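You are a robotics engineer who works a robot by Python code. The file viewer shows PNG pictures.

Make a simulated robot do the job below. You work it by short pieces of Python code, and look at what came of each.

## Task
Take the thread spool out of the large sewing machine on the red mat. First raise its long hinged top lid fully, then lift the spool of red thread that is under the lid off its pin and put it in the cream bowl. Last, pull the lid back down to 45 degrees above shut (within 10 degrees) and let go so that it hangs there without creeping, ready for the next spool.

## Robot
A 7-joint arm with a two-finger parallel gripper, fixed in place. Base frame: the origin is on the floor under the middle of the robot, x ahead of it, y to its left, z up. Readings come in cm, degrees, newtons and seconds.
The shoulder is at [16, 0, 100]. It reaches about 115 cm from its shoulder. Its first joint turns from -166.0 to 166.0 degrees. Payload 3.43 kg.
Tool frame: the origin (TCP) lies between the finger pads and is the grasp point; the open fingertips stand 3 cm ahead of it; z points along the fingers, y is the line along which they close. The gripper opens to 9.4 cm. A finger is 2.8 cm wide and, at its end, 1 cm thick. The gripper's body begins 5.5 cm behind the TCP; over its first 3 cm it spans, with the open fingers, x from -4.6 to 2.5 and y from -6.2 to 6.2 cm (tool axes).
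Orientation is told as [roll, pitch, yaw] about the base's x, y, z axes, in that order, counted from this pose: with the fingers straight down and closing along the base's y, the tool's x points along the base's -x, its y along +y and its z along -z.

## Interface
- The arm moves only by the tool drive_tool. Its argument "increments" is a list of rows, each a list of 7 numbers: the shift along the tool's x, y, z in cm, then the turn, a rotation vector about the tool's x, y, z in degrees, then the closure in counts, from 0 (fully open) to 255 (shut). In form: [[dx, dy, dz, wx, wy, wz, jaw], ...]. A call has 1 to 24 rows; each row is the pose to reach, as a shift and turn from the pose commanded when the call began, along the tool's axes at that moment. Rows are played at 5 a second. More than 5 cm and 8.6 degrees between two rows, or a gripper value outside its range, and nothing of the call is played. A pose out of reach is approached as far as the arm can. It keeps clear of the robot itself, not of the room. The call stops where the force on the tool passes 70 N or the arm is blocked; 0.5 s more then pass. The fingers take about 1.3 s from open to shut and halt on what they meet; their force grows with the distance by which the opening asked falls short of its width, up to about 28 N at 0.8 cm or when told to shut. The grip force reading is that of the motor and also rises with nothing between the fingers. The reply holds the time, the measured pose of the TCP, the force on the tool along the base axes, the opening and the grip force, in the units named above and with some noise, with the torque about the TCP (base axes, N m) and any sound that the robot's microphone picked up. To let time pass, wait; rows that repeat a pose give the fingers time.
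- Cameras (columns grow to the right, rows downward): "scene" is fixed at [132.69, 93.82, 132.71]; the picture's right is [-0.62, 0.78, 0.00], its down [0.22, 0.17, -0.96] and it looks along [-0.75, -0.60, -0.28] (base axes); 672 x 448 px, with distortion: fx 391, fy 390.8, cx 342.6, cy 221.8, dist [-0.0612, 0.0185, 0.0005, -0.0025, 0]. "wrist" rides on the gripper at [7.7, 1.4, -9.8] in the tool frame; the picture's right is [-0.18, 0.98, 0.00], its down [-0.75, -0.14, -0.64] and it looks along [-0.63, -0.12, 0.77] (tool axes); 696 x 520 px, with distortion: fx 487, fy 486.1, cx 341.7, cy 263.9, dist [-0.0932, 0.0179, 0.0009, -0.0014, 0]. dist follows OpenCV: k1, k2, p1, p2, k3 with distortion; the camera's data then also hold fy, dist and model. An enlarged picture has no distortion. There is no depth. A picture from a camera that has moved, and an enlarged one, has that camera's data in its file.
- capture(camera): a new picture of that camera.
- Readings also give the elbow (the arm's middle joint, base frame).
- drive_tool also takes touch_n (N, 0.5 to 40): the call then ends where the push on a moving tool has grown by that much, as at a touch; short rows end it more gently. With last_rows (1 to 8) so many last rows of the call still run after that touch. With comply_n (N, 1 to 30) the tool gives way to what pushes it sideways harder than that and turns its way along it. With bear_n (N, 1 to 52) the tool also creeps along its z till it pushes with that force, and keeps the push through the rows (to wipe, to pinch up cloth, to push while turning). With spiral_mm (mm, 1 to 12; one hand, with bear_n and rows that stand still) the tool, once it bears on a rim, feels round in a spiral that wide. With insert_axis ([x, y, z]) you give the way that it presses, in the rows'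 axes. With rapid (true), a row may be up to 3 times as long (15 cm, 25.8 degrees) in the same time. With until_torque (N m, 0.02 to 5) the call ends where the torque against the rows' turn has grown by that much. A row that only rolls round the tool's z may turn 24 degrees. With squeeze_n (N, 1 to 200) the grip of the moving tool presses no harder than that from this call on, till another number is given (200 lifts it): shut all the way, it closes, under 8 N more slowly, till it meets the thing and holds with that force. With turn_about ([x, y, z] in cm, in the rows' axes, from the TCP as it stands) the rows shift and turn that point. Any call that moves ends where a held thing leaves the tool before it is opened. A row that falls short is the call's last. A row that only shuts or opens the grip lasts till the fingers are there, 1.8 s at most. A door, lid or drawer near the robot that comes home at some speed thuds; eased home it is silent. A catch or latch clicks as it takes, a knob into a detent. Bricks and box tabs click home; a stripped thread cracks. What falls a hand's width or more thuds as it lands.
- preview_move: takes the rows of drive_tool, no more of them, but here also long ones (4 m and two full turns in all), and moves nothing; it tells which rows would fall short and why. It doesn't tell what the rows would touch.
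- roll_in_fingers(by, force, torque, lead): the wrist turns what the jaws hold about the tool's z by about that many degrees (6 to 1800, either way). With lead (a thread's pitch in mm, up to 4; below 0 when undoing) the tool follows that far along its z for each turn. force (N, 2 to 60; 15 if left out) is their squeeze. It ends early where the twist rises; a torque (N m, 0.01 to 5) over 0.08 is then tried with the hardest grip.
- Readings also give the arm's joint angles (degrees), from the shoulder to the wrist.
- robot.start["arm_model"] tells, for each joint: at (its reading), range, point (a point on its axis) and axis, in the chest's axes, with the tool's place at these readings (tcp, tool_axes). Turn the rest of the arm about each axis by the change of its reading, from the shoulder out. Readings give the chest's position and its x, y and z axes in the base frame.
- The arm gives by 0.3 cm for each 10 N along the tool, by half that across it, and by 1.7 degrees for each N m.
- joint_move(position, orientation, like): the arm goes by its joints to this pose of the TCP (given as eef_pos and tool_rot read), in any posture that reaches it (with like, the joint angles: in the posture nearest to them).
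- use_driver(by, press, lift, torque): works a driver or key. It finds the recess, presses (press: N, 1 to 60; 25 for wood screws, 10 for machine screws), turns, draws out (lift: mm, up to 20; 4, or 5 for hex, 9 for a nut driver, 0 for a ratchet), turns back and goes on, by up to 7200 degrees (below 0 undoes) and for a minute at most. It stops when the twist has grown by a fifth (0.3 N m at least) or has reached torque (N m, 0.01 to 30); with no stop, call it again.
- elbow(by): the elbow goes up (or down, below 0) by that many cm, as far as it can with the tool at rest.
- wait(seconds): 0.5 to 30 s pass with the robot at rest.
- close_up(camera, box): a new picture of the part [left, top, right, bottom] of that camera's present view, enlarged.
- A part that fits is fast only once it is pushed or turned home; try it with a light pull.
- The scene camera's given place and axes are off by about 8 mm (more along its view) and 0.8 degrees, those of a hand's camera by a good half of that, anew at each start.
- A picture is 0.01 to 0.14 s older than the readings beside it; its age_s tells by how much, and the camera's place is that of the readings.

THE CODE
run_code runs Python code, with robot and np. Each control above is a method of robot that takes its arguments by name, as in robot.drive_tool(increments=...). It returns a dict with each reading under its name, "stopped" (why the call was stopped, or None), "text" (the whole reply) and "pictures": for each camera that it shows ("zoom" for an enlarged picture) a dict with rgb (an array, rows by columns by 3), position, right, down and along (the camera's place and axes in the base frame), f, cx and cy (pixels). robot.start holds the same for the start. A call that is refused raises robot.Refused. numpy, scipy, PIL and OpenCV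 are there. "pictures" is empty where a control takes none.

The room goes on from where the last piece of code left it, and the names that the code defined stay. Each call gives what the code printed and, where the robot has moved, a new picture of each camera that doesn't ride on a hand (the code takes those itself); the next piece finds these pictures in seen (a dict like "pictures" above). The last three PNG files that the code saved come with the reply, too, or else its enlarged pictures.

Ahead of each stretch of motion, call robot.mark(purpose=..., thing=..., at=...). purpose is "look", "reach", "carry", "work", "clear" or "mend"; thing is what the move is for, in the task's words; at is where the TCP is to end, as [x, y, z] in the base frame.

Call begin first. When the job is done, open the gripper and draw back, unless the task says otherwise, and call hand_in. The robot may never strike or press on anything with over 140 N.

Request:
begin()

```text
The code runs in /workdir/runs/start0.
clock: 0.0
eef_pos: [46.16, 17.01, 137.71]
tool_rot: [0.0, 0.0, 0.0]
contact_force: [0.8, -0.2, -0.6]
moment: [-0.02, -0.01, -0.04]
finger_gap: 9.41
grip_force: 0.1
joint angles: [-24.6, -15.1, 3.5, 98.8, 0.9, 96.3, 28.1]
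elbow: [7.63, -3.47, 149.35]
chest position: [16.13, 0.02, 99.82]
chest axes: [[1.0, 0.0, -0.0003], [0.0, 1.0, 0.0], [0.0003, 0.0, 1.0]]
at 0 s; pictures: scene
```

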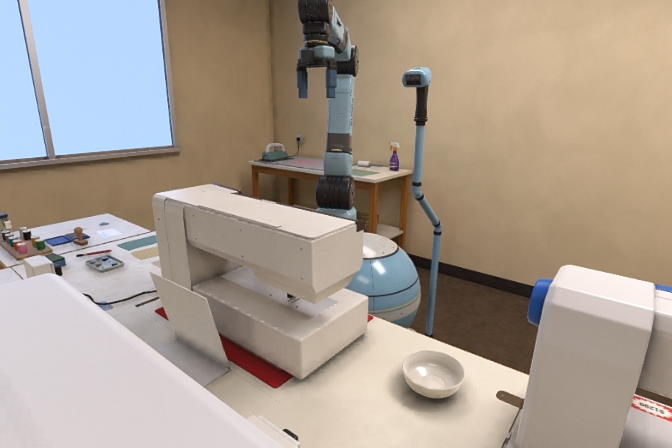

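```python
from PIL import Image
print(robot.start.keys())
print(robot.start['arm_model'])
r=robot.capture(camera='wrist')
p=r['pictures']['wrist']
print({k:v for k,v in p.items() if k!='rgb'})
Image.fromarray(p['rgb']).save('w0.png'); W0=p
r=robot.close_up(camera='scene',box=[130,160,400,400])
p=r['pictures']['zoom']; Z0=p
print({k:v for k,v in p.items() if k!='rgb'}, p['rgb'].shape)
Image.fromarray(p['rgb']).save('z0.png')
S0=robot.start['pictures']['scene']
print({k:v for k,v in S0.items() if k!='rgb'})
```

```text
dict_keys(['stopped', 'text', 'clock', 'eef_pos', 'tool_rot', 'contact_force', 'moment', 'finger_gap', 'grip_force', 'joint angles', 'elbow', 'chest position', 'chest axes', 'pictures', 'arm_model'])
{'at': [-24.59, -15.14, 3.51, 98.78, 0.93, 96.33, 28.07], 'range': [[-164.0, 164.0], [-84.0, 118.0], [-147.0, 147.0], [2.0, 147.0], [-164.0, 164.0], [-115.0, 115.0], [-172.0, 172.0]], 'point': [[-0.03, 0.0, -15.85], [-0.03, 0.0, 0.15], [-3.59, -1.63, 14.58], [-8.24, -3.46, 49.36], [3.71, 2.99, 55.18], [30.05, 17.05, 58.5], [30.05, 17.05, 51.5]], 'axis': [[0.0003, 0.0, -1.0], [-0.4161, 0.9093, -0.0001], [-0.2378, -0.1087, 0.9652], [-0.469, 0.883, -0.0161], [0.8769, 0.4678, 0.1106], [-0.4707, 0.8823, -0.0001], [0.0003, 0.0001, -1.0]], 'slides': [False, False, False, False, False, False, False], 'tcp': [30.06, 17.05, 38.0], 'tool_axes': [[-1.0, -0.0001, -0.0003], [-0.0001, 1.0, 0.0001], [0.0003, 0.0001, -1.0]]}
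{'position': array([ 38.58,  18.58, 147.52]), 'right': array([ 1.812e-01,  9.834e-01, -2.000e-04]), 'down': array([ 0.7547, -0.139 ,  0.6412]), 'along': array([ 0.6305, -0.1163, -0.7674]), 'f': 487.0, 'cx': 341.7, 'cy': 263.9, 'fy': 486.1, 'dist': array([-0.0932,  0.0179,  0.0009, -0.0014,  0.    ]), 'model': 'radial', 'age_s': 0.014}
{'position': array([132.69,  93.82, 132.71]), 'right': array([-0.6242,  0.7813,  0.    ]), 'down': array([ 0.2167,  0.1731, -0.9608]), 'along': array([-0.7506, -0.5997, -0.2774]), 'f': 713.8, 'cx': 480.9, 'cy': 114.7, 'age_s': 0.046} (448, 672, 3)
{'position': array([132.69,  93.82, 132.71]), 'right': array([-0.6242,  0.7813,  0.    ]), 'down': array([ 0.2167,  0.1731, -0.9608]), 'along': array([-0.7506, -0.5997, -0.2774]), 'f': 391.0, 'cx': 342.6, 'cy': 221.8, 'fy': 390.8, 'dist': array([-0.0612,  0.0185,  0.0005, -0.0025,  0.    ]), 'model': 'radial', 'age_s': 0.046}
at 0 s; pictures: w0.png, z0.png
```

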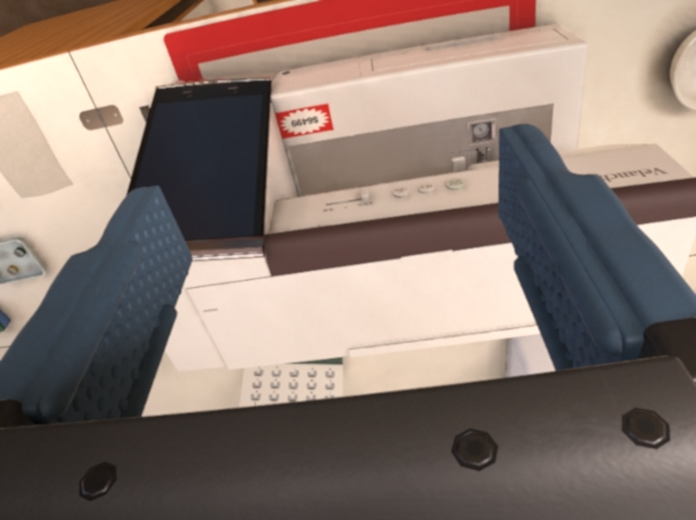

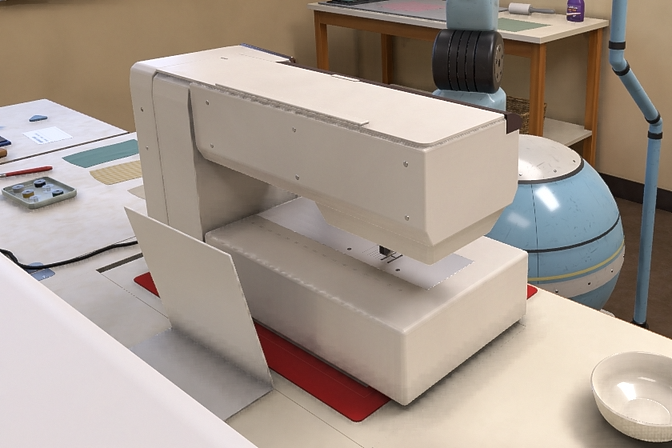

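```python
def zoom(cam,box,name):
    r=robot.close_up(camera=cam,box=box)
    p=r['pictures']['zoom']
    Image.fromarray(p['rgb']).save(name)
    print(name,{k:v for k,v in p.items() if k!='rgb'}, p['rgb'].shape)
    return p
Z1=zoom('scene',[145,170,265,250],'z1.png')
Z2=zoom('scene',[250,180,370,260],'z2.png')
Z3=zoom('wrist',[330,190,530,340],'z3.png')
```

```text
z1.png {'position': array([132.69,  93.82, 132.71]), 'right': array([-0.6242,  0.7813,  0.    ]), 'down': array([ 0.2167,  0.1731, -0.9608]), 'along': array([-0.7506, -0.5997, -0.2774]), 'f': 2148.3, 'cx': 1098.5, 'cy': 290.0, 'age_s': 0.046} (448, 672, 3)
z2.png {'position': array([132.69,  93.82, 132.71]), 'right': array([-0.6242,  0.7813,  0.    ]), 'down': array([ 0.2167,  0.1731, -0.9608]), 'along': array([-0.7506, -0.5997, -0.2774]), 'f': 2183.6, 'cx': 518.4, 'cy': 234.0, 'age_s': 0.046} (448, 672, 3)
z3.png {'position': array([ 38.58,  18.58, 147.52]), 'right': array([ 1.812e-01,  9.834e-01, -2.000e-04]), 'down': array([ 0.7547, -0.139 ,  0.6412]), 'along': array([ 0.6305, -0.1163, -0.7674]), 'f': 1647.0, 'cx': 43.3, 'cy': 255.1, 'age_s': 0.014} (517, 696, 3)
at 0 s; pictures: z1.png, z2.png, z3.png
```

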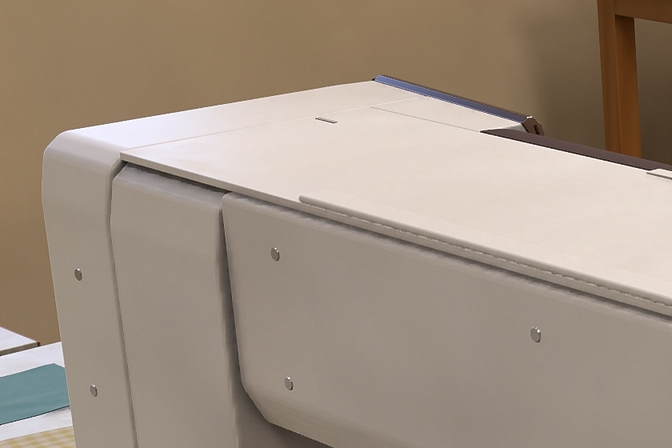

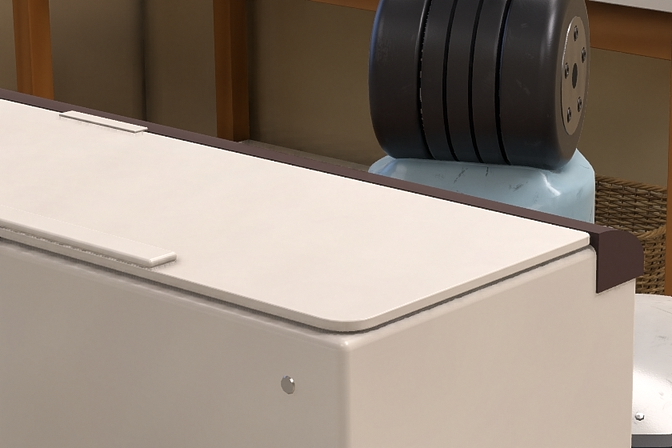

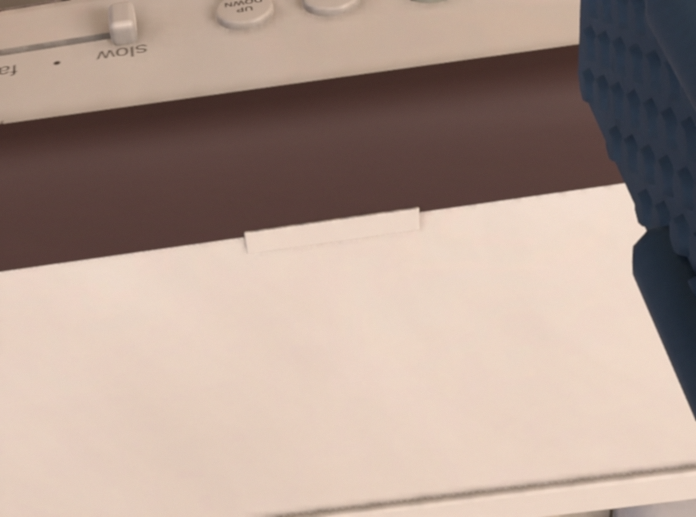

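```python
Z4=zoom('scene',[255,210,315,250],'z4.png')
Z5=zoom('wrist',[330,300,480,412],'z5.png')
Z6=zoom('wrist',[160,230,360,380],'z6.png')
```

```text
z4.png {'position': array([132.69,  93.82, 132.71]), 'right': array([-0.6242,  0.7813,  0.    ]), 'down': array([ 0.2167,  0.1731, -0.9608]), 'along': array([-0.7506, -0.5997, -0.2774]), 'f': 4367.1, 'cx': 979.6, 'cy': 132.3, 'age_s': 0.046} (448, 672, 3)
z5.png {'position': array([ 38.58,  18.58, 147.52]), 'right': array([ 1.812e-01,  9.834e-01, -2.000e-04]), 'down': array([ 0.7547, -0.139 ,  0.6412]), 'along': array([ 0.6305, -0.1163, -0.7674]), 'f': 2198.1, 'cx': 56.9, 'cy': -163.5, 'age_s': 0.014} (517, 696, 3)
z6.png {'position': array([ 38.58,  18.58, 147.52]), 'right': array([ 1.812e-01,  9.834e-01, -2.000e-04]), 'down': array([ 0.7547, -0.139 ,  0.6412]), 'along': array([ 0.6305, -0.1163, -0.7674]), 'f': 1650.8, 'cx': 629.5, 'cy': 116.6, 'age_s': 0.014} (517, 696, 3)
at 0 s; pictures: z4.png, z5.png, z6.png
```

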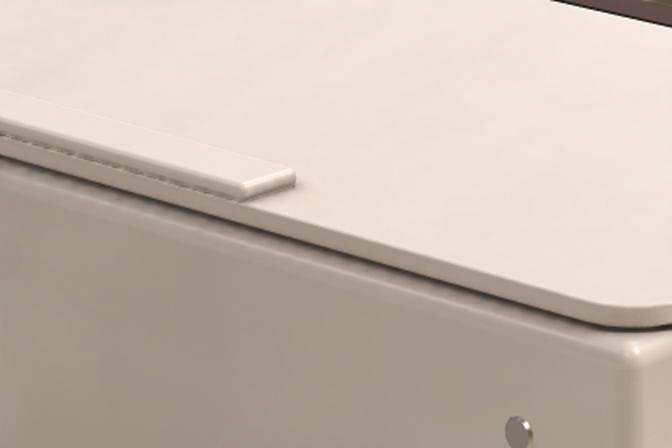

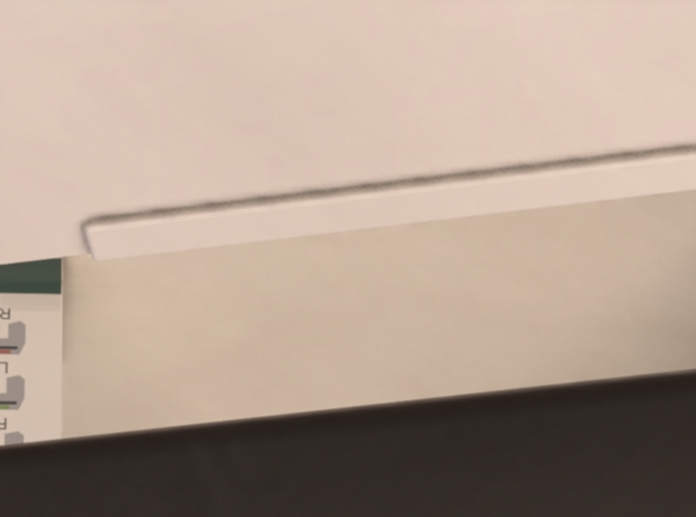

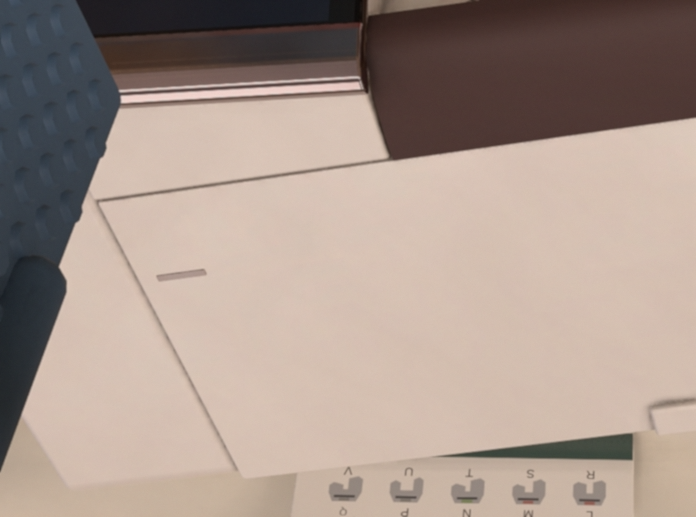

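```python
import cv2
from scipy.spatial.transform import Rotation as Rot
np.set_printoptions(precision=2,suppress=True)
def ray(p,uv):
    u,v=uv
    if 'dist' in p:
        K=np.array([[p['f'],0,p['cx']],[0,p['fy'],p['cy']],[0,0,1]])
        x,y=cv2.undistortPoints(np.array([[[u,v]]],float),K,np.array(p['dist']))[0,0]
    else:
        x,y=(u-p['cx'])/p['f'],(v-p['cy'])/p['f']
    d=x*np.array(p['right'])+y*np.array(p['down'])+np.array(p['along'])
    return np.array(p['position'],float),d/np.linalg.norm(d)
def tri(*obs):
    A=np.zeros((3,3));b=np.zeros(3);R=[]
    for p,uv in obs:
        o,d=ray(p,uv);M=np.eye(3)-np.outer(d,d);A+=M;b+=M@o;R.append((o,M))
    X=np.linalg.solve(A,b)
    return X,[round(float(np.linalg.norm(M@(X-o))),2) for o,M in R]
def onz(p,uv,z):
    o,d=ray(p,uv);return o+d*(z-o[2])/d[2]
def proj(p,X):
    d=np.array(X,float)-p['position'];x,y,z=d@p['right'],d@p['down'],d@p['along']
    x/=z;y/=z
    if 'dist' in p:
        k1,k2,p1,p2,k3=p['dist'];r2=x*x+y*y;s=1+k1*r2+k2*r2*r2
        x,y=x*s+2*p1*x*y+p2*(r2+2*x*x),y*s+p1*(r2+2*y*y)+2*p2*x*y
    return np.array([p['cx']+p['f']*x,p['cy']+p.get('fy',p['f'])*y])
print('back corner',tri((Z1,(121,152)),(Z6,(245,477))))
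print('front corner',tri((Z1,(428,97)),(Z6,(97,201))))
print('front corner b',tri((Z1,(370,107)),(Z6,(97,201))))
print('mark',tri((Z1,(326,120)),(Z6,(181,275))))
print('strip',tri((Z1,(300,197)),(Z5,(95,260))))
print('tab front+y',tri((Z2,(147,127)),(Z3,(419,208))))
print('tab back-y',tri((Z2,(60,114)),(Z3,(247,252))))
print('brown',tri((Z1,(482,131)),(Z6,(390,159))))
Z7=zoom('scene',[250,185,295,215],'z7.png')
Z8=zoom('scene',[330,208,375,238],'z8.png')
Z9=zoom('wrist',[385,220,470,284],'z9.png')
```

```text
back corner (array([ 83.73,  -4.03, 110.46]), [0.47, 0.47])
front corner (array([ 68.24,  -2.79, 111.46]), [0.29, 0.29])
front corner b (array([ 70.07,  -4.21, 110.42]), [0.59, 0.59])
mark (array([ 73.57,  -2.75, 110.48]), [0.58, 0.58])
strip (array([ 83.73,  11.12, 110.65]), [0.39, 0.39])
tab front+y (array([ 69.8 ,  23.49, 110.48]), [0.6, 0.6])
tab back-y (array([ 70.56,  18.5 , 110.45]), [0.56, 0.56])
brown (array([ 69.96,   5.2 , 110.44]), [0.54, 0.54])
z7.png {'position': array([132.69,  93.82, 132.71]), 'right': array([-0.62,  0.78,  0.  ]), 'down': array([ 0.22,  0.17, -0.96]), 'along': array([-0.75, -0.6 , -0.28]), 'f': 5810.4, 'cx': 1378.7, 'cy': 548.7, 'age_s': 0.046} (448, 672, 3)
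z8.png {'position': array([132.69,  93.82, 132.71]), 'right': array([-0.62,  0.78,  0.  ]), 'down': array([ 0.22,  0.17, -0.96]), 'along': array([-0.75, -0.6 , -0.28]), 'f': 5827.0, 'cx': 188.1, 'cy': 206.0, 'age_s': 0.046} (448, 672, 3)
z9.png {'position': array([ 38.58,  18.58, 147.52]), 'right': array([ 0.18,  0.98, -0.  ]), 'down': array([ 0.75, -0.14,  0.64]), 'along': array([ 0.63, -0.12, -0.77]), 'f': 3896.0, 'cx': -343.0, 'cy': 355.2, 'age_s': 0.014} (517, 696, 3)
at 0 s; pictures: z7.png, z8.png, z9.png
```

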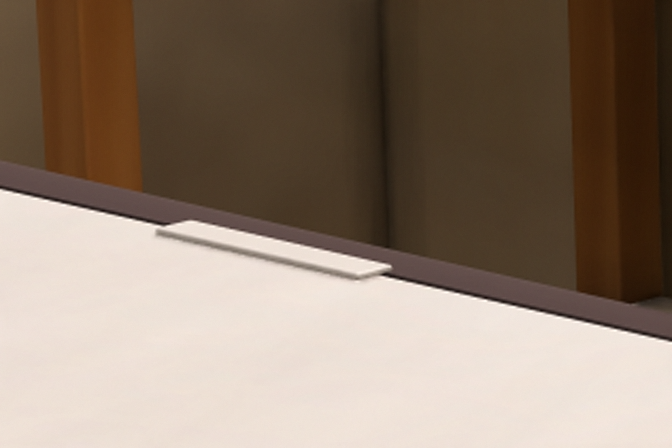

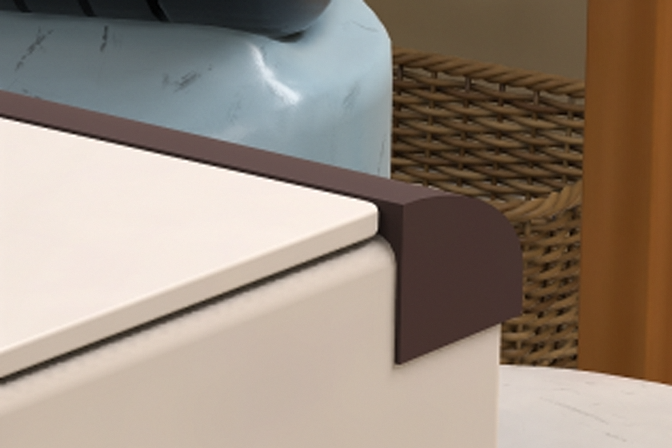

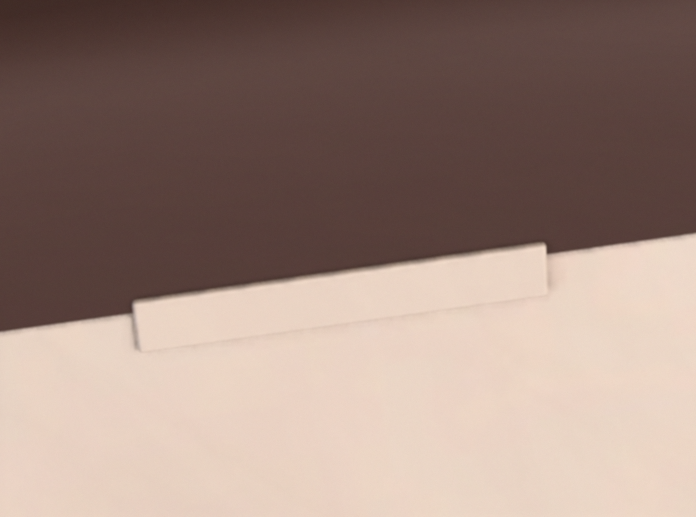

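```python
ZG0=zoom('scene',[275,45,365,105],'zg0.png')
for s in(-1,1):
    for dx in(-0.7,0.7):
        print(s,dx,proj(ZG0,[46.16+dx,17.01+s*4.7,134.71]),proj(ZG0,[46.16+dx,17.01+s*5.7,134.71]))
ZB=zoom('scene',[380,335,490,408],'zb.png')
ZW=zoom('wrist',[250,100,696,330],'zw.png')
def ony(p,uv,y):
    o,d=ray(p,uv);return o+d*(y-o[1])/d[1]
def onx(p,uv,x):
    o,d=ray(p,uv);return o+d*(x-o[0])/d[0]
for z in (110.0,110.45,110.9):
    print(z,onz(Z1,(121,152),z),onz(Z1,(482,131),z),onz(Z8,(378,205),z),onz(Z8,(402,204),z))
R0=np.diag([-1.,1,-1])
def Rm(rpy): return Rot.from_euler('xyz',rpy,degrees=True).as_matrix()@R0
def rpy(R): return Rot.from_matrix(R@R0.T).as_euler('xyz',degrees=True)
cur={'p':np.array(robot.start['eef_pos'],float),'R':Rm(robot.start['tool_rot']),'jaw':0}
def rows_for(poses):
    out=[]
    for p,R,j in poses:
        d=cur['R'].T@(np.array(p)-cur['p']);w=Rot.from_matrix(cur['R'].T@R).as_rotvec(degrees=True)
        out.append([*map(float,d),*map(float,w),int(round(j))])
    return out
ps=[([50,19,124],Rm([0,-35,0]),0),([55,21,110],Rm([0,-70,0]),0),([63,21,106],Rm([0,-90,0]),0),([69,21,120],Rm([0,-90,0]),0),([83,21,125],Rm([0,-90,0]),0)]
print(robot.preview_move(increments=rows_for(ps))['text'])
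```

```text
zg0.png {'position': array([132.69,  93.82, 132.71]), 'right': array([-0.62,  0.78,  0.  ]), 'down': array([ 0.22,  0.17, -0.96]), 'along': array([-0.75, -0.6 , -0.28]), 'f': 2832.6, 'cx': 500.1, 'cy': 1299.1, 'age_s': 0.046} (448, 672, 3)
-1 -0.7 [270.24 429.58] [252.1  429.85]
-1 0.7 [246.14 429.09] [227.96 429.37]
1 -0.7 [450.59 426.87] [470.89 426.57]
1 0.7 [426.99 426.34] [447.36 426.03]
zb.png {'position': array([132.69,  93.82, 132.71]), 'right': array([-0.62,  0.78,  0.  ]), 'down': array([ 0.22,  0.17, -0.96]), 'along': array([-0.75, -0.6 , -0.28]), 'f': 2286.4, 'cx': -216.3, 'cy': -666.1, 'age_s': 0.046} (448, 672, 3)
zw.png {'position': array([ 38.58,  18.58, 147.52]), 'right': array([ 0.18,  0.98, -0.  ]), 'down': array([ 0.75, -0.14,  0.64]), 'along': array([ 0.63, -0.12, -0.77]), 'f': 719.8, 'cx': 137.3, 'cy': 336.6, 'age_s': 0.014} (517, 696, 3)
110.0 [ 82.1   -7.93 110.  ] [ 68.01   1.71 110.  ] [ 69.53  46.78 110.  ] [ 69.28  47.01 110.  ]
110.45 [ 83.1   -5.91 110.45] [ 69.29   3.53 110.45] [ 70.79  47.71 110.45] [ 70.54  47.94 110.45]
110.9 [ 84.1  -3.9 110.9] [ 70.58   5.36 110.9 ] [ 72.04  48.64 110.9 ] [ 71.8   48.87 110.9 ]
would fall short: row 2, 3, 4 (row 2: joint 4 at its end (1 is at the shoulder); short by 2.4 cm and 6.0 degrees; another posture of the arm reaches the last pose)
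at 0 s; pictures: scene, zg0.png, zb.png, zw.png
```

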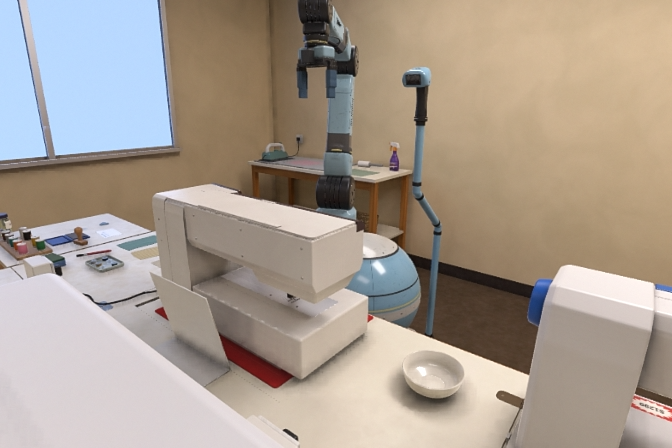

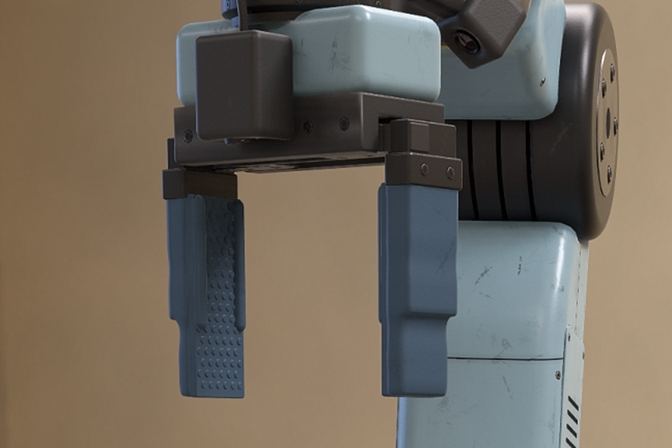

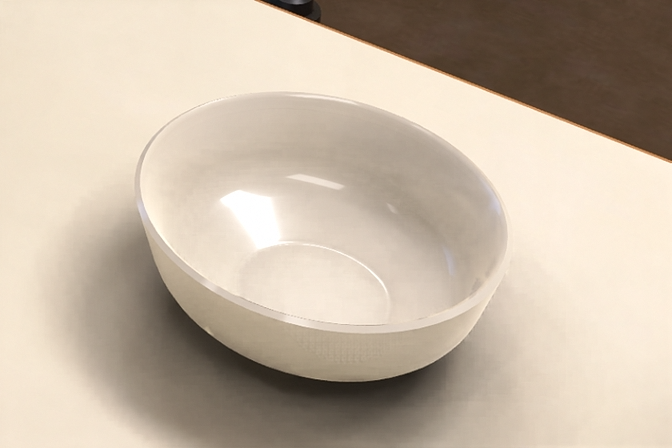

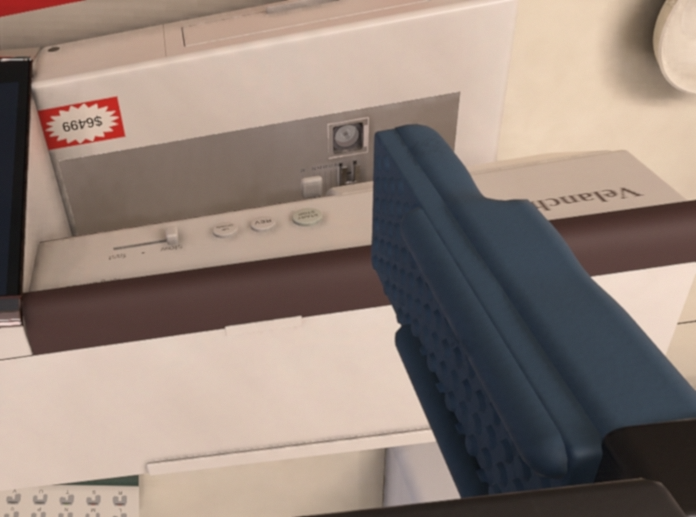

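```python
from scipy.spatial.transform import Slerp
from scipy.interpolate import PchipInterpolator, CubicSpline
LOG=[]
def state(r):
    print('t',r['clock'],'p',np.array(r['eef_pos']),'rot',np.array(r['tool_rot']),'F',np.array(r['contact_force']),'M',np.array(r['moment']),'gap',r['finger_gap'],'grip',r['grip_force'],'\n q',np.array(r['joint angles']),'elbow',r['elbow'],'stopped',r['stopped'])
def path(wps,step=3.5,ang=7.0,ease=True):
    P=[cur['p']]+[np.array(w[0],float) for w in wps];Rs=[cur['R']]+[w[1] for w in wps];J=[cur['jaw']]+[w[2] for w in wps]
    s=[0]
    for i in range(1,len(P)):
        a=np.degrees(Rot.from_matrix(Rs[i-1].T@Rs[i]).magnitude())
        s.append(s[-1]+max(np.linalg.norm(P[i]-P[i-1])/step,a/ang,1e-3))
    s=np.array(s);f=PchipInterpolator(s,np.array(P));sl=Slerp(s,Rot.from_matrix(np.array(Rs)))
    n=int(np.ceil(s[-1]))+(2 if ease else 0)
    w=np.ones(n)
    if ease and n>=4: w[0]=w[-1]=0.35;w[1]=w[-2]=0.72
    t=np.minimum(np.cumsum(w)/w.sum()*s[-1],s[-1])
    return [(f(x),sl(x).as_matrix(),float(np.interp(x,s,J))) for x in t]
def play(poses,**kw):
    r=None
    for i in range(0,len(poses),24):
        ch=poses[i:i+24]
        r=robot.drive_tool(increments=rows_for(ch),**kw);LOG.append(r)
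        if r['stopped'] or 'comply_n' in kw or 'bear_n' in kw:
            cur.update(p=np.array(r['eef_pos'],float),R=Rm(r['tool_rot']),jaw=ch[-1][2])
            if r['stopped']: break
        else: cur.update(p=np.array(ch[-1][0],float),R=ch[-1][1],jaw=ch[-1][2])
    state(r);return r
def prev(poses):
    if len(poses)>24: poses=[poses[int(round(i))] for i in np.linspace(0,len(poses)-1,24)]
    t=robot.preview_move(increments=rows_for(poses))['text'];print(len(poses),t);return t
def snap(name,cam='wrist'):
    p=robot.capture(camera=cam)['pictures'][cam];Image.fromarray(p['rgb']).save(name);return p
ps=path([([56,33,109],Rm([0,-65,0]),0)])
t=prev(ps)
prev([([56,33,109],Rm([0,-65,0]),0),([62,33,106],Rm([0,-90,0]),0),([63,33,106],Rm([0,-110,0]),0)])
```

```text
12 every row is in reach
3 every row is in reach
at 0 s; pictures: scene
```

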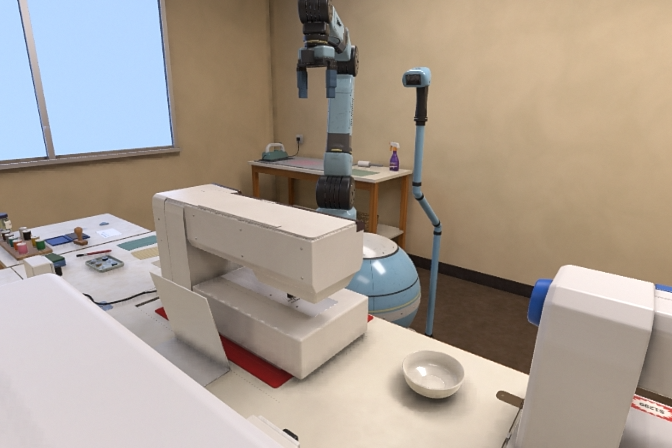

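```python
robot.mark(purpose='reach',thing='long hinged top lid',at=[56,33,109])
r=play(ps)
W1=snap('w1.png')
print({k:v for k,v in W1.items() if k!='rgb'})
```

```text
t 3.5 p [ 55.88  32.71 108.99] rot [ -0.1 -64.9   0.1] F [-0.2 -0.1  0.1] M [ 0.01 -0.03  0.02] gap 9.41 grip 0.0 
 q [ -7.2   6.2  52.2 136.9 -99.5  55.3 135.4] elbow [23.53, 4.48, 148.93] stopped None
{'position': array([ 43.73,  34.14, 106.19]), 'right': array([0.07, 0.98, 0.17]), 'down': array([-0.26, -0.14,  0.95]), 'along': array([ 0.96, -0.11,  0.25]), 'f': 487.0, 'cx': 341.7, 'cy': 263.9, 'fy': 486.1, 'dist': array([-0.09,  0.02,  0.  , -0.  ,  0.  ]), 'model': 'radial', 'age_s': 0.018}
at 4 s; pictures: scene, w1.png
```

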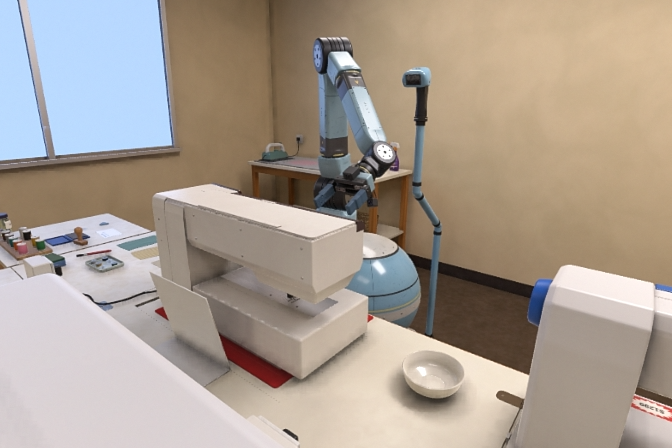

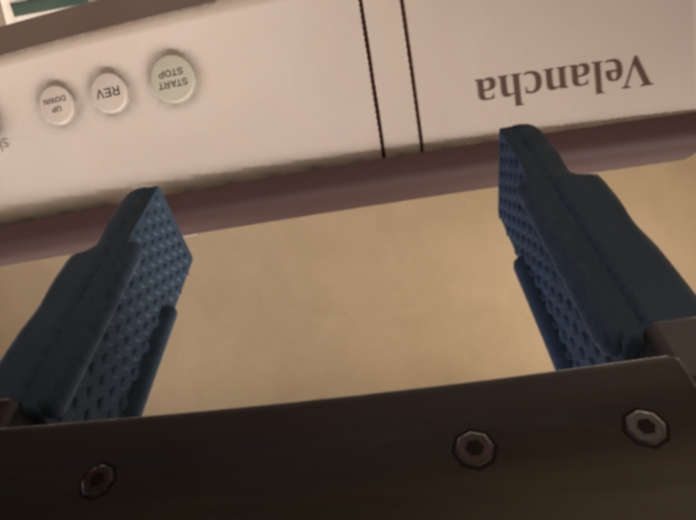

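```python
A1=zoom('wrist',[340,125,460,215],'a1.png')
A2=zoom('wrist',[590,95,696,175],'a2.png')
A3=zoom('wrist',[0,170,220,290],'a3.png')
```

```text
a1.png {'position': array([ 43.73,  34.14, 106.19]), 'right': array([0.07, 0.98, 0.17]), 'down': array([-0.26, -0.14,  0.95]), 'along': array([ 0.96, -0.11,  0.25]), 'f': 2731.7, 'cx': 15.8, 'cy': 792.2, 'age_s': 0.018} (517, 696, 3)
a2.png {'position': array([ 43.73,  34.14, 106.19]), 'right': array([0.07, 0.98, 0.17]), 'down': array([-0.26, -0.14,  0.95]), 'along': array([ 0.96, -0.11,  0.25]), 'f': 2770.4, 'cx': -1456.0, 'cy': 1033.9, 'age_s': 0.018} (517, 696, 3)
a3.png {'position': array([ 43.73,  34.14, 106.19]), 'right': array([0.07, 0.98, 0.17]), 'down': array([-0.26, -0.14,  0.95]), 'along': array([ 0.96, -0.11,  0.25]), 'f': 1438.1, 'cx': 1056.9, 'cy': 364.5, 'age_s': 0.018} (517, 696, 3)
at 4 s; pictures: a1.png, a2.png, a3.png
```

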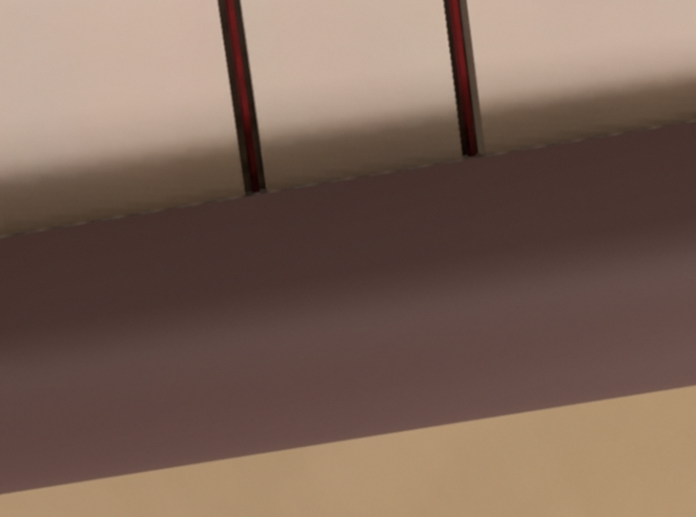

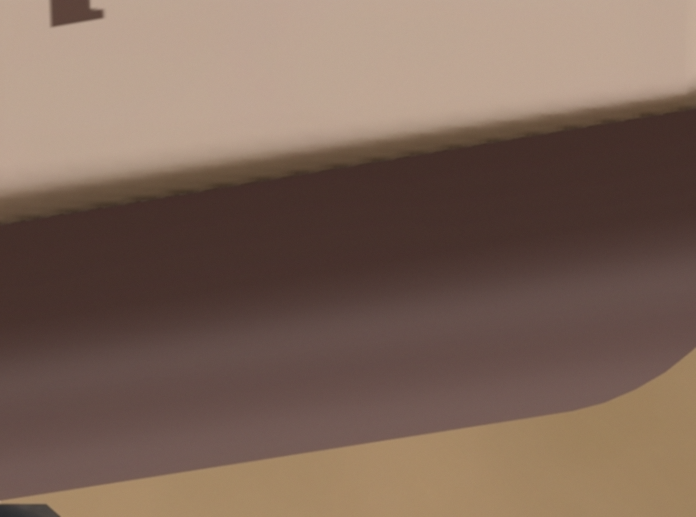

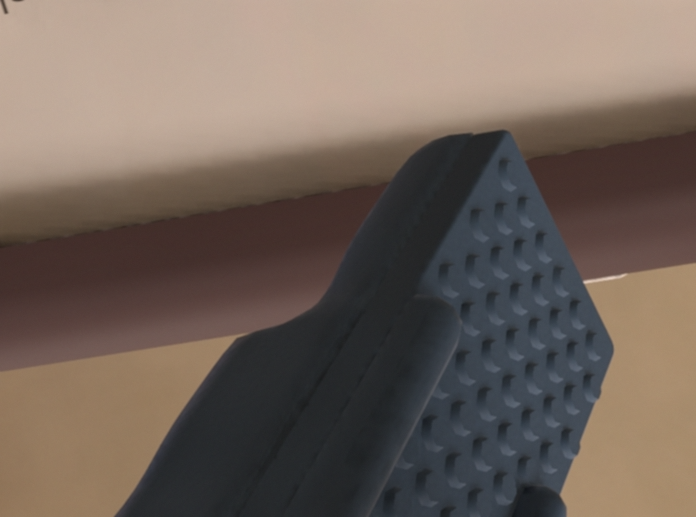

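```python
def plane(p,a,b):
    o,d1=ray(p,a);_,d2=ray(p,b);n=np.cross(d1,d2);return o,n/np.linalg.norm(n)
def onplane(p,uv,pl):
    o,d=ray(p,uv);return o+d*((pl[0]-o)@pl[1])/(d@pl[1])
pl=plane(Z3,(0,124),(578,45))
for p,uv in[(A3,(0,247)),(A3,(690,132)),(A1,(0,238)),(A1,(696,122)),(A2,(0,224)),(A2,(696,110))]: print('rail edge',onplane(p,uv,pl))
pl2=plane(ZW,(42,240),(625,151))
print('start',tri((W1,(174,78)),(ZW,(308,217))))
print('rev',tri((W1,(109,92)),(ZW,(263,223))))
print('updown',tri((W1,(57,103)),(Z3,(245,8))))
print('V',tri((W1,(637,56)),(ZW,(622,188))))
Image.fromarray(ZW['rgb'][130:290,490:696]).resize((1030,800),Image.BICUBIC).save('t1.png')
A4=zoom('wrist',[440,0,696,192],'a4.png')
A5=zoom('wrist',[0,0,256,192],'a5.png')
```

```text
rail edge [ 66.42  13.98 107.29]
rail edge [ 66.6   26.2  107.33]
rail edge [ 66.68  32.08 107.35]
rail edge [ 66.77  37.78 107.37]
rail edge [ 66.87  43.67 107.37]
rail edge [ 66.93  48.74 107.4 ]
start (array([ 66.77,  25.51, 102.2 ]), [0.36, 0.36])
rev (array([ 66.62,  22.29, 102.21]), [0.39, 0.39])
updown (array([ 66.57,  19.57, 102.18]), [0.42, 0.42])
V (array([ 67.05,  46.08, 104.55]), [0.06, 0.06])
a4.png {'position': array([ 43.73,  34.14, 106.19]), 'right': array([0.07, 0.98, 0.17]), 'down': array([-0.26, -0.14,  0.95]), 'along': array([ 0.96, -0.11,  0.25]), 'f': 1175.0, 'cx': -235.4, 'cy': 692.0, 'age_s': 0.018} (517, 696, 3)
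a5.png {'position': array([ 43.73,  34.14, 106.19]), 'right': array([0.07, 0.98, 0.17]), 'down': array([-0.26, -0.14,  0.95]), 'along': array([ 0.96, -0.11,  0.25]), 'f': 1188.8, 'cx': 899.9, 'cy': 693.9, 'age_s': 0.018} (517, 696, 3)
at 4 s; pictures: t1.png, a4.png, a5.png
```

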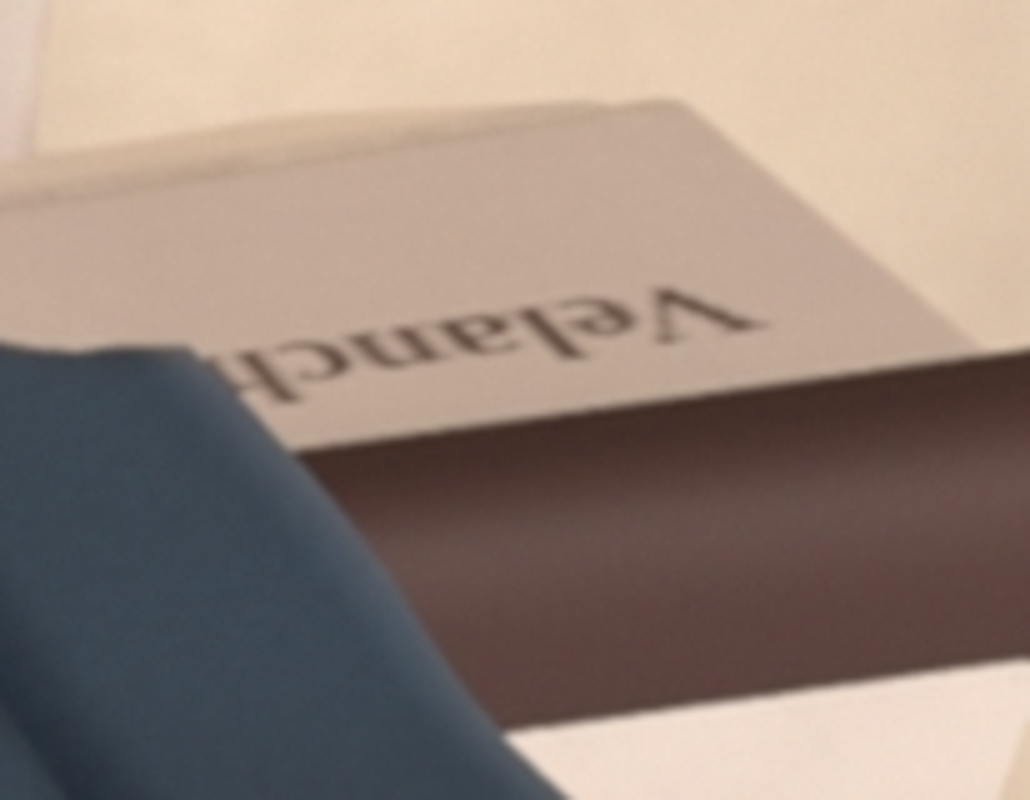

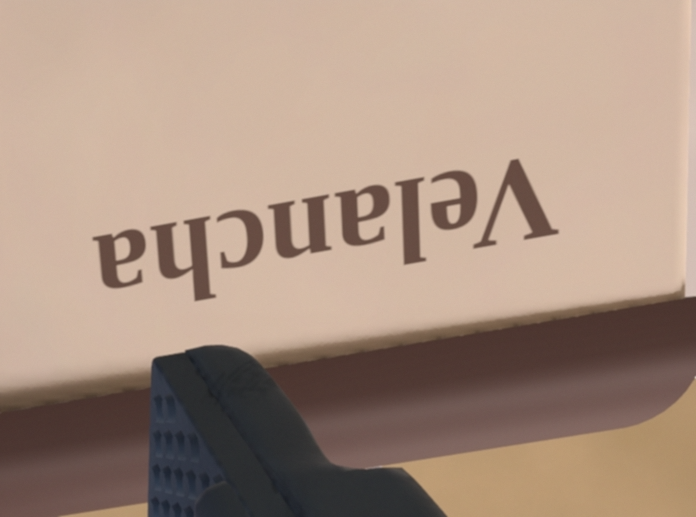

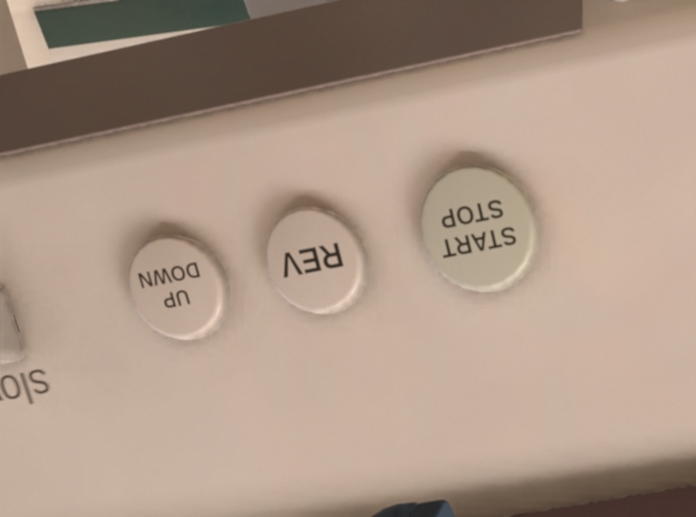

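```python
print('s',tri((Z3,(141,49)),(A5,(41,381))))
print('o',tri((Z3,(123,52)),(A5,(11,388))))
def zw(u,v): return (490+(u+0.5)/5-0.5,130+(v+0.5)/5-0.5)
print('Vtip',tri((ZW,zw(660,288)),(A4,(514,160))))
print('Vserif',tri((ZW,zw(768,326)),(A4,(558,234))))
print('l top',tri((ZW,zw(578,357)),(A4,(415,262))))
print('h top',tri((ZW,zw(280,401)),(A4,(205,298))))
ZG1=zoom('scene',[305,165,380,215],'zg1.png')
A6=zoom('wrist',[470,110,620,240],'a6.png')
A7=zoom('wrist',[80,170,230,290],'a7.png')
```

```text
s (array([ 66.67,  16.18, 103.41]), [0.43, 0.43])
o (array([ 66.62,  15.59, 103.46]), [0.46, 0.46])
Vtip (array([ 67.  ,  46.01, 104.54]), [0.03, 0.03])
Vserif (array([ 66.93,  46.67, 105.91]), [0.05, 0.05])
l top (array([ 66.93,  44.29, 105.96]), [0.02, 0.02])
h top (array([ 66.93,  40.61, 105.94]), [0.02, 0.02])
zg1.png {'position': array([132.69,  93.82, 132.71]), 'right': array([-0.62,  0.78,  0.  ]), 'down': array([ 0.22,  0.17, -0.96]), 'along': array([-0.75, -0.6 , -0.28]), 'f': 3492.2, 'cx': 336.3, 'cy': 508.5, 'age_s': 0.016} (448, 672, 3)
a6.png {'position': array([ 43.73,  34.14, 106.19]), 'right': array([0.07, 0.98, 0.17]), 'down': array([-0.26, -0.14,  0.95]), 'along': array([ 0.96, -0.11,  0.25]), 'f': 1838.9, 'cx': -445.2, 'cy': 608.3, 'age_s': 0.018} (517, 696, 3)
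a7.png {'position': array([ 43.73,  34.14, 106.19]), 'right': array([0.07, 0.98, 0.17]), 'down': array([-0.26, -0.14,  0.95]), 'along': array([ 0.96, -0.11,  0.25]), 'f': 2036.5, 'cx': 1145.3, 'cy': 405.6, 'age_s': 0.018} (517, 696, 3)
at 4 s; pictures: zg1.png, a6.png, a7.png
```

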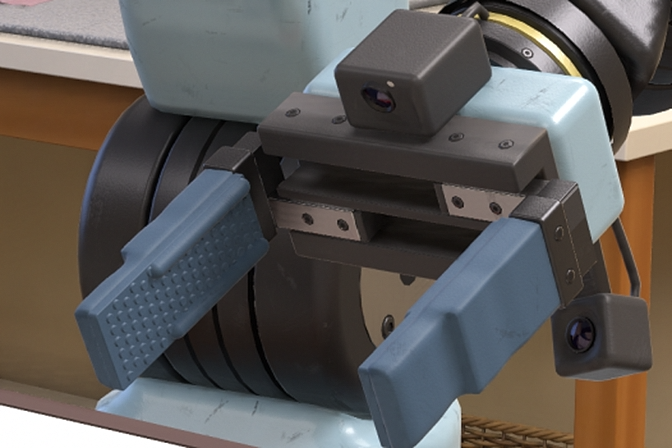

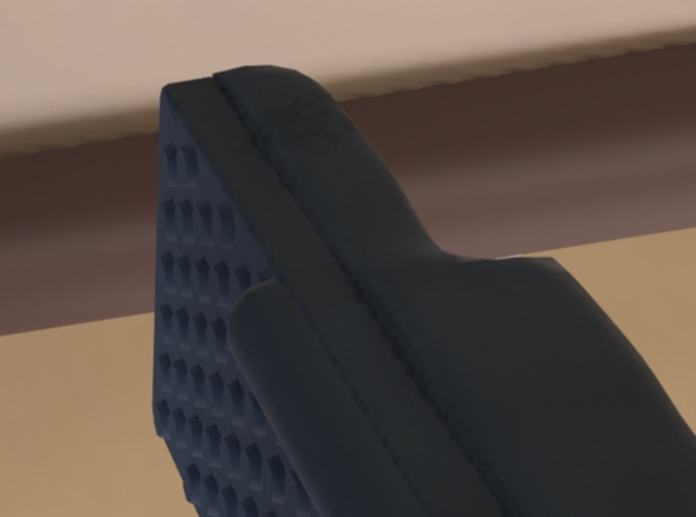

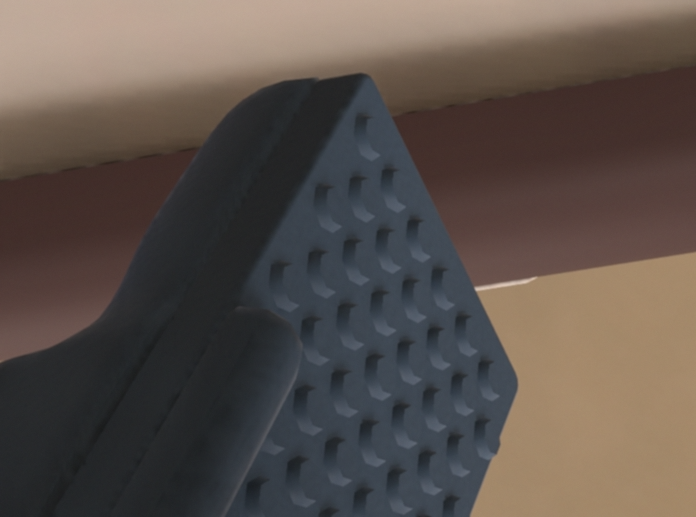

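```python
from scipy.optimize import least_squares
T0=(np.array(robot.start['eef_pos']),Rm(robot.start['tool_rot']))
T1=(np.array(LOG[0]['eef_pos']),Rm(LOG[0]['tool_rot']))
rr=[robot.capture(camera='scene') for _ in range(3)]
for x in rr: print(x.get('eef_pos'),x.get('tool_rot'),x.get('clock'))
def is_scene(p): return abs(p['position'][0]-132.69)<0.01
def corr(p,par):
    c=par[:6] if is_scene(p) else par[6:12]
    B=np.array([p['right'],p['down'],p['along']]).T
    B2=B@Rot.from_rotvec(np.radians(c[3:])).as_matrix()
    q=dict(p);q['position']=np.array(p['position'])+B@c[:3];q['right'],q['down'],q['along']=B2.T
    return q
PTS={'backc':[(Z1,(121,152)),(Z6,(245,477))],'frontc':[(Z1,(370,107)),(Z6,(97,201))],'mark':[(Z1,(326,120)),(Z6,(181,275))],
'strip':[(Z1,(300,197)),(Z5,(95,260))],'tab1':[(Z7,(391,266)),(Z9,(545,244))],'tab2':[(Z7,(156,229)),(Z9,(140,350))],'tab3':[(Z7,(190,221)),(Z9,(135,302))],
'brown':[(Z1,(482,131)),(Z6,(390,159))],
's':[(Z3,(141,49)),(A5,(41,381))],'o':[(Z3,(123,52)),(A5,(11,388))],'Vtip':[(ZW,zw(660,288)),(A4,(514,160))],'Vs':[(ZW,zw(768,326)),(A4,(558,234))],
'l':[(ZW,zw(578,357)),(A4,(415,262))],'h':[(ZW,zw(280,401)),(A4,(205,298))],
'railend':[(Z8,(522,316)),(A4,(697,296))]}
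PTS.pop('railend')
# camera nominal pose in tool frame
Bt=T0[1].T@np.array([W0['right'],W0['down'],W0['along']]).T; ct=T0[1].T@(W0['position']-T0[0]); print(ct,Bt)
def tool_of(p):
    R=np.array([p['right'],p['down'],p['along']]).T@Bt.T
    return p['position']-R@np.array([7.7,1.4,-9.8]),R
print(tool_of(W0)[0],tool_of(W1)[0],rpy(tool_of(W1)[1]))
```

```text
None None None
None None None
None None None
[ 7.58  1.57 -9.81] [[-0.18 -0.75 -0.63]
 [ 0.98 -0.14 -0.12]
 [ 0.   -0.64  0.77]]
[ 46.28  17.18 137.72] [ 55.87  32.76 109.01] [  0.47 -64.95  -0.27]
at 4 s; pictures: none, as the robot has not moved
```

```python
TT=[((T0[0]+tool_of(W0)[0])/2,T0[1]),((T1[0]+tool_of(W1)[0])/2,Slerp([0,1],Rot.from_matrix([T1[1],tool_of(W1)[1]]))(0.5).as_matrix())]
TW1=tool_of(W1)
FING_W=[(A6,(163,86),(1,1)),(A6,(153,422),(-1,1)),(A7,(369,72),(1,-1)),(A7,(519,383),(-1,-1))]
FING_S=[(ZG1,(98,316),(-1,-1),1),(ZG1,(124,391),(1,-1),1),(ZG1,(358,368),(-1,1),1),(ZG1,(384,445),(1,1),1),(ZG0,(197,398),(-1,-1),0),(ZG0,(244,398),(1,-1),0),(ZG0,(382,396),(-1,1),0)]
VIEWS=[W0,W1]
def vidx(p):
    d=[np.linalg.norm(np.array(p['position'])-v['position']) for v in VIEWS];i=int(np.argmin(d));return i if d[i]<0.6 else None
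def corr2(p,par):
    q=corr(p,par)
    if not is_scene(p):
        i=vidx(p)
        if i is not None and len(par)>=19+6*i:
            e=par[13+6*i:19+6*i];R=Rot.from_rotvec(np.radians(e[3:])).as_matrix()
            q['position']=q['position']+e[:3]
            for k in('right','down','along'): q[k]=R@q[k]
    return q
def BA():
    names=list(PTS);n0=13+6*len(VIEWS)
    def res(x):
        par=x[:n0];out=[par[:3]/np.array([.5,.5,.8]),par[3:6]/0.6,par[6:9]/0.3,par[9:12]/0.35,[(par[12]-1.2)/0.2]]
        for i in range(len(VIEWS)): out+= [par[13+6*i:16+6*i]/0.08,par[16+6*i:19+6*i]/0.12]
        for k,nm in enumerate(names):
            X=x[n0+3*k:n0+3*k+3]
            for p,uv in PTS[nm]: out.append((proj(corr2(p,par),X)-uv)/p['f']/0.0012)
        for p,uv,s in FING_W: out.append((proj(corr(p,par),TW1[0]+TW1[1]@[s[0]*par[12],s[1]*4.7,3])-uv)/p['f']/0.005)
        for p,uv,s,i in FING_S: out.append((proj(corr(p,par),TT[i][0]+TT[i][1]@[s[0]*par[12],s[1]*4.7,3])-uv)/p['f']/0.0015)
        return np.concatenate(out)
    x0=np.r_[np.zeros(12),1.2,np.zeros(6*len(VIEWS)),np.concatenate([tri(*PTS[n])[0] for n in names])]
    s=least_squares(res,x0,loss='soft_l1',f_scale=2)
    print('cost',s.cost,'n',len(s.fun),'par',s.x[:n0])
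    for k,nm in enumerate(names): print(nm,s.x[n0+3*k:n0+3*k+3])
    return s.x[:n0]
PAR=BA()
C=lambda p:corr2(p,PAR)
pl=plane(C(Z3),(0,124),(578,45))
for p,uv in[(A3,(0,247)),(A3,(690,132)),(A1,(0,238)),(A1,(696,122)),(A2,(0,224)),(A2,(696,110))]: print('rail edge',onplane(C(p),uv,pl))
```

```text
cost 10.497504194640495 n 103 par [ 0.06  0.19 -0.06 -0.48  0.74 -0.12  0.25 -0.31  1.01  0.21  0.17  0.07
  1.36 -0.01 -0.01  0.   -0.02  0.02 -0.04  0.01  0.    0.   -0.   -0.
  0.05]
backc [ 82.98  -3.11 109.62]
frontc [ 69.47  -3.18 109.61]
mark [ 72.92  -1.78 109.65]
strip [ 83.05  11.74 109.86]
tab1 [ 69.37  24.11 109.65]
tab2 [ 70.11  19.15 109.66]
tab3 [ 69.36  19.16 109.65]
brown [ 69.41   6.03 109.66]
s [ 66.72  16.83 103.29]
o [ 66.67  16.24 103.32]
Vtip [ 66.63  45.61 104.59]
Vs [ 66.6   46.27 105.88]
l [ 66.6   43.99 105.92]
h [ 66.59  40.5  105.89]
rail edge [ 66.11  15.57 107.14]
rail edge [ 66.29  26.97 107.18]
rail edge [ 66.37  32.47 107.21]
rail edge [ 66.46  37.84 107.23]
rail edge [ 66.56  43.39 107.24]
rail edge [ 66.63  48.18 107.27]
at 4 s; pictures: none, as the robot has not moved
```

```python
for p,uv,s in FING_W:
    o,d=ray(p,uv);o=TW1[1].T@(o-TW1[0]);d=TW1[1].T@d
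    print(s,o+d*(s[1]*4.7-o[1])/d[1])
FW=FING_W;FING_W=[]
PARb=BA()
Cb=lambda p:corr2(p,PARb)
pl=plane(Cb(Z3),(0,124),(578,45))
for p,uv in[(A3,(0,247)),(A3,(690,132)),(A1,(0,238)),(A1,(696,122)),(A2,(0,224)),(A2,(696,110))]: print('rail edge',onplane(Cb(p),uv,pl))
for p,uv,s in FW:
    o,d=ray(corr(p,PARb),uv);o=TW1[1].T@(o-TW1[0]);d=TW1[1].T@d
    print(s,o+d*(s[1]*4.7-o[1])/d[1])
for p,uv,s,i in FING_S+[(ZG1,(580,334),(0,1.4/4.7),1)]:
    o,d=ray(corr(p,PARb),uv);o=TT[i][1].T@(o-TT[i][0]);d=TT[i][1].T@d
    print(s,o+d*(s[1]*4.7-o[1])/d[1])
```

```text
(1, 1) [1.38 4.7  2.81]
(-1, 1) [-1.59  4.7   2.82]
(1, -1) [ 2.   -4.7   1.56]
(-1, -1) [-0.58 -4.7   1.52]
cost 7.982215218477581 n 95 par [ 0.09  0.2  -0.05 -0.47  0.72 -0.1  -0.07 -0.35  0.41  0.5  -0.1   0.16
  1.33 -0.03 -0.03 -0.01 -0.05  0.06 -0.06  0.03  0.02  0.01 -0.01 -0.01
  0.07]
backc [ 82.59  -3.87 109.45]
frontc [ 69.    -3.91 109.46]
mark [ 72.48  -2.5  109.51]
strip [ 82.68  11.14 109.71]
tab1 [ 68.98  23.68 109.51]
tab2 [ 69.71  18.67 109.52]
tab3 [ 68.95  18.69 109.51]
brown [ 68.97   5.41 109.51]
s [ 66.39  16.31 102.85]
o [ 66.35  15.71 102.88]
Vtip [ 66.35  45.47 104.26]
Vs [ 66.33  46.14 105.57]
l [ 66.33  43.83 105.6 ]
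h [ 66.32  40.3  105.56]
rail edge [ 65.8   15.01 106.75]
rail edge [ 66.    26.58 106.83]
rail edge [ 66.1   32.16 106.88]
rail edge [ 66.19  37.6  106.92]
rail edge [ 66.3   43.22 106.94]
rail edge [ 66.37  48.07 106.98]
(1, 1) [1.36 4.7  3.65]
(-1, 1) [-1.69  4.7   3.72]
(1, -1) [ 2.19 -4.7   2.03]
(-1, -1) [-0.35 -4.7   2.  ]
(-1, -1) [-1.43 -4.7   3.03]
(1, -1) [ 1.26 -4.7   3.09]
(-1, 1) [-1.31  4.7   2.96]
(1, 1) [1.43 4.7  2.9 ]
(-1, -1) [-1.4  -4.7   3.04]
(1, -1) [ 1.31 -4.7   2.99]
(-1, 1) [-1.22  4.7   3.04]
(0, 0.2978723404255319) [  7.71   1.4  -10.3 ]
at 4 s; pictures: none, as the robot has not moved
```

```python
FING_W=FW
EDGE=np.array([-1.36,0,3.0])
def tcp_for(edge,R,off=EDGE): return np.array(edge,float)-R@off
RL=Rm([0,-70,0])
tgt=tcp_for([64.8,30,106.3],RL);print(tgt)
ps=path([(tgt,RL,255)],step=1.6)
if 'every row' in prev(ps):
    robot.mark(purpose='reach',thing='long hinged top lid',at=list(map(float,tgt)))
    r=play(ps)
    W2=snap('w2.png')
```

```text
[ 61.52  30.   106.05]
7 every row is in reach
t 5.3 p [ 61.47  29.98 106.02] rot [  0.3 -70.   -0.2] F [-0.2 -0.6  0.5] M [-0.01  0.03 -0.01] gap 0.0 grip 21.6 
 q [  -7.    13.3   45.8  138.2 -115.4   60.4  144.3] elbow [29.76, 4.92, 147.5] stopped None
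at 5 s; pictures: scene, w2.png
```

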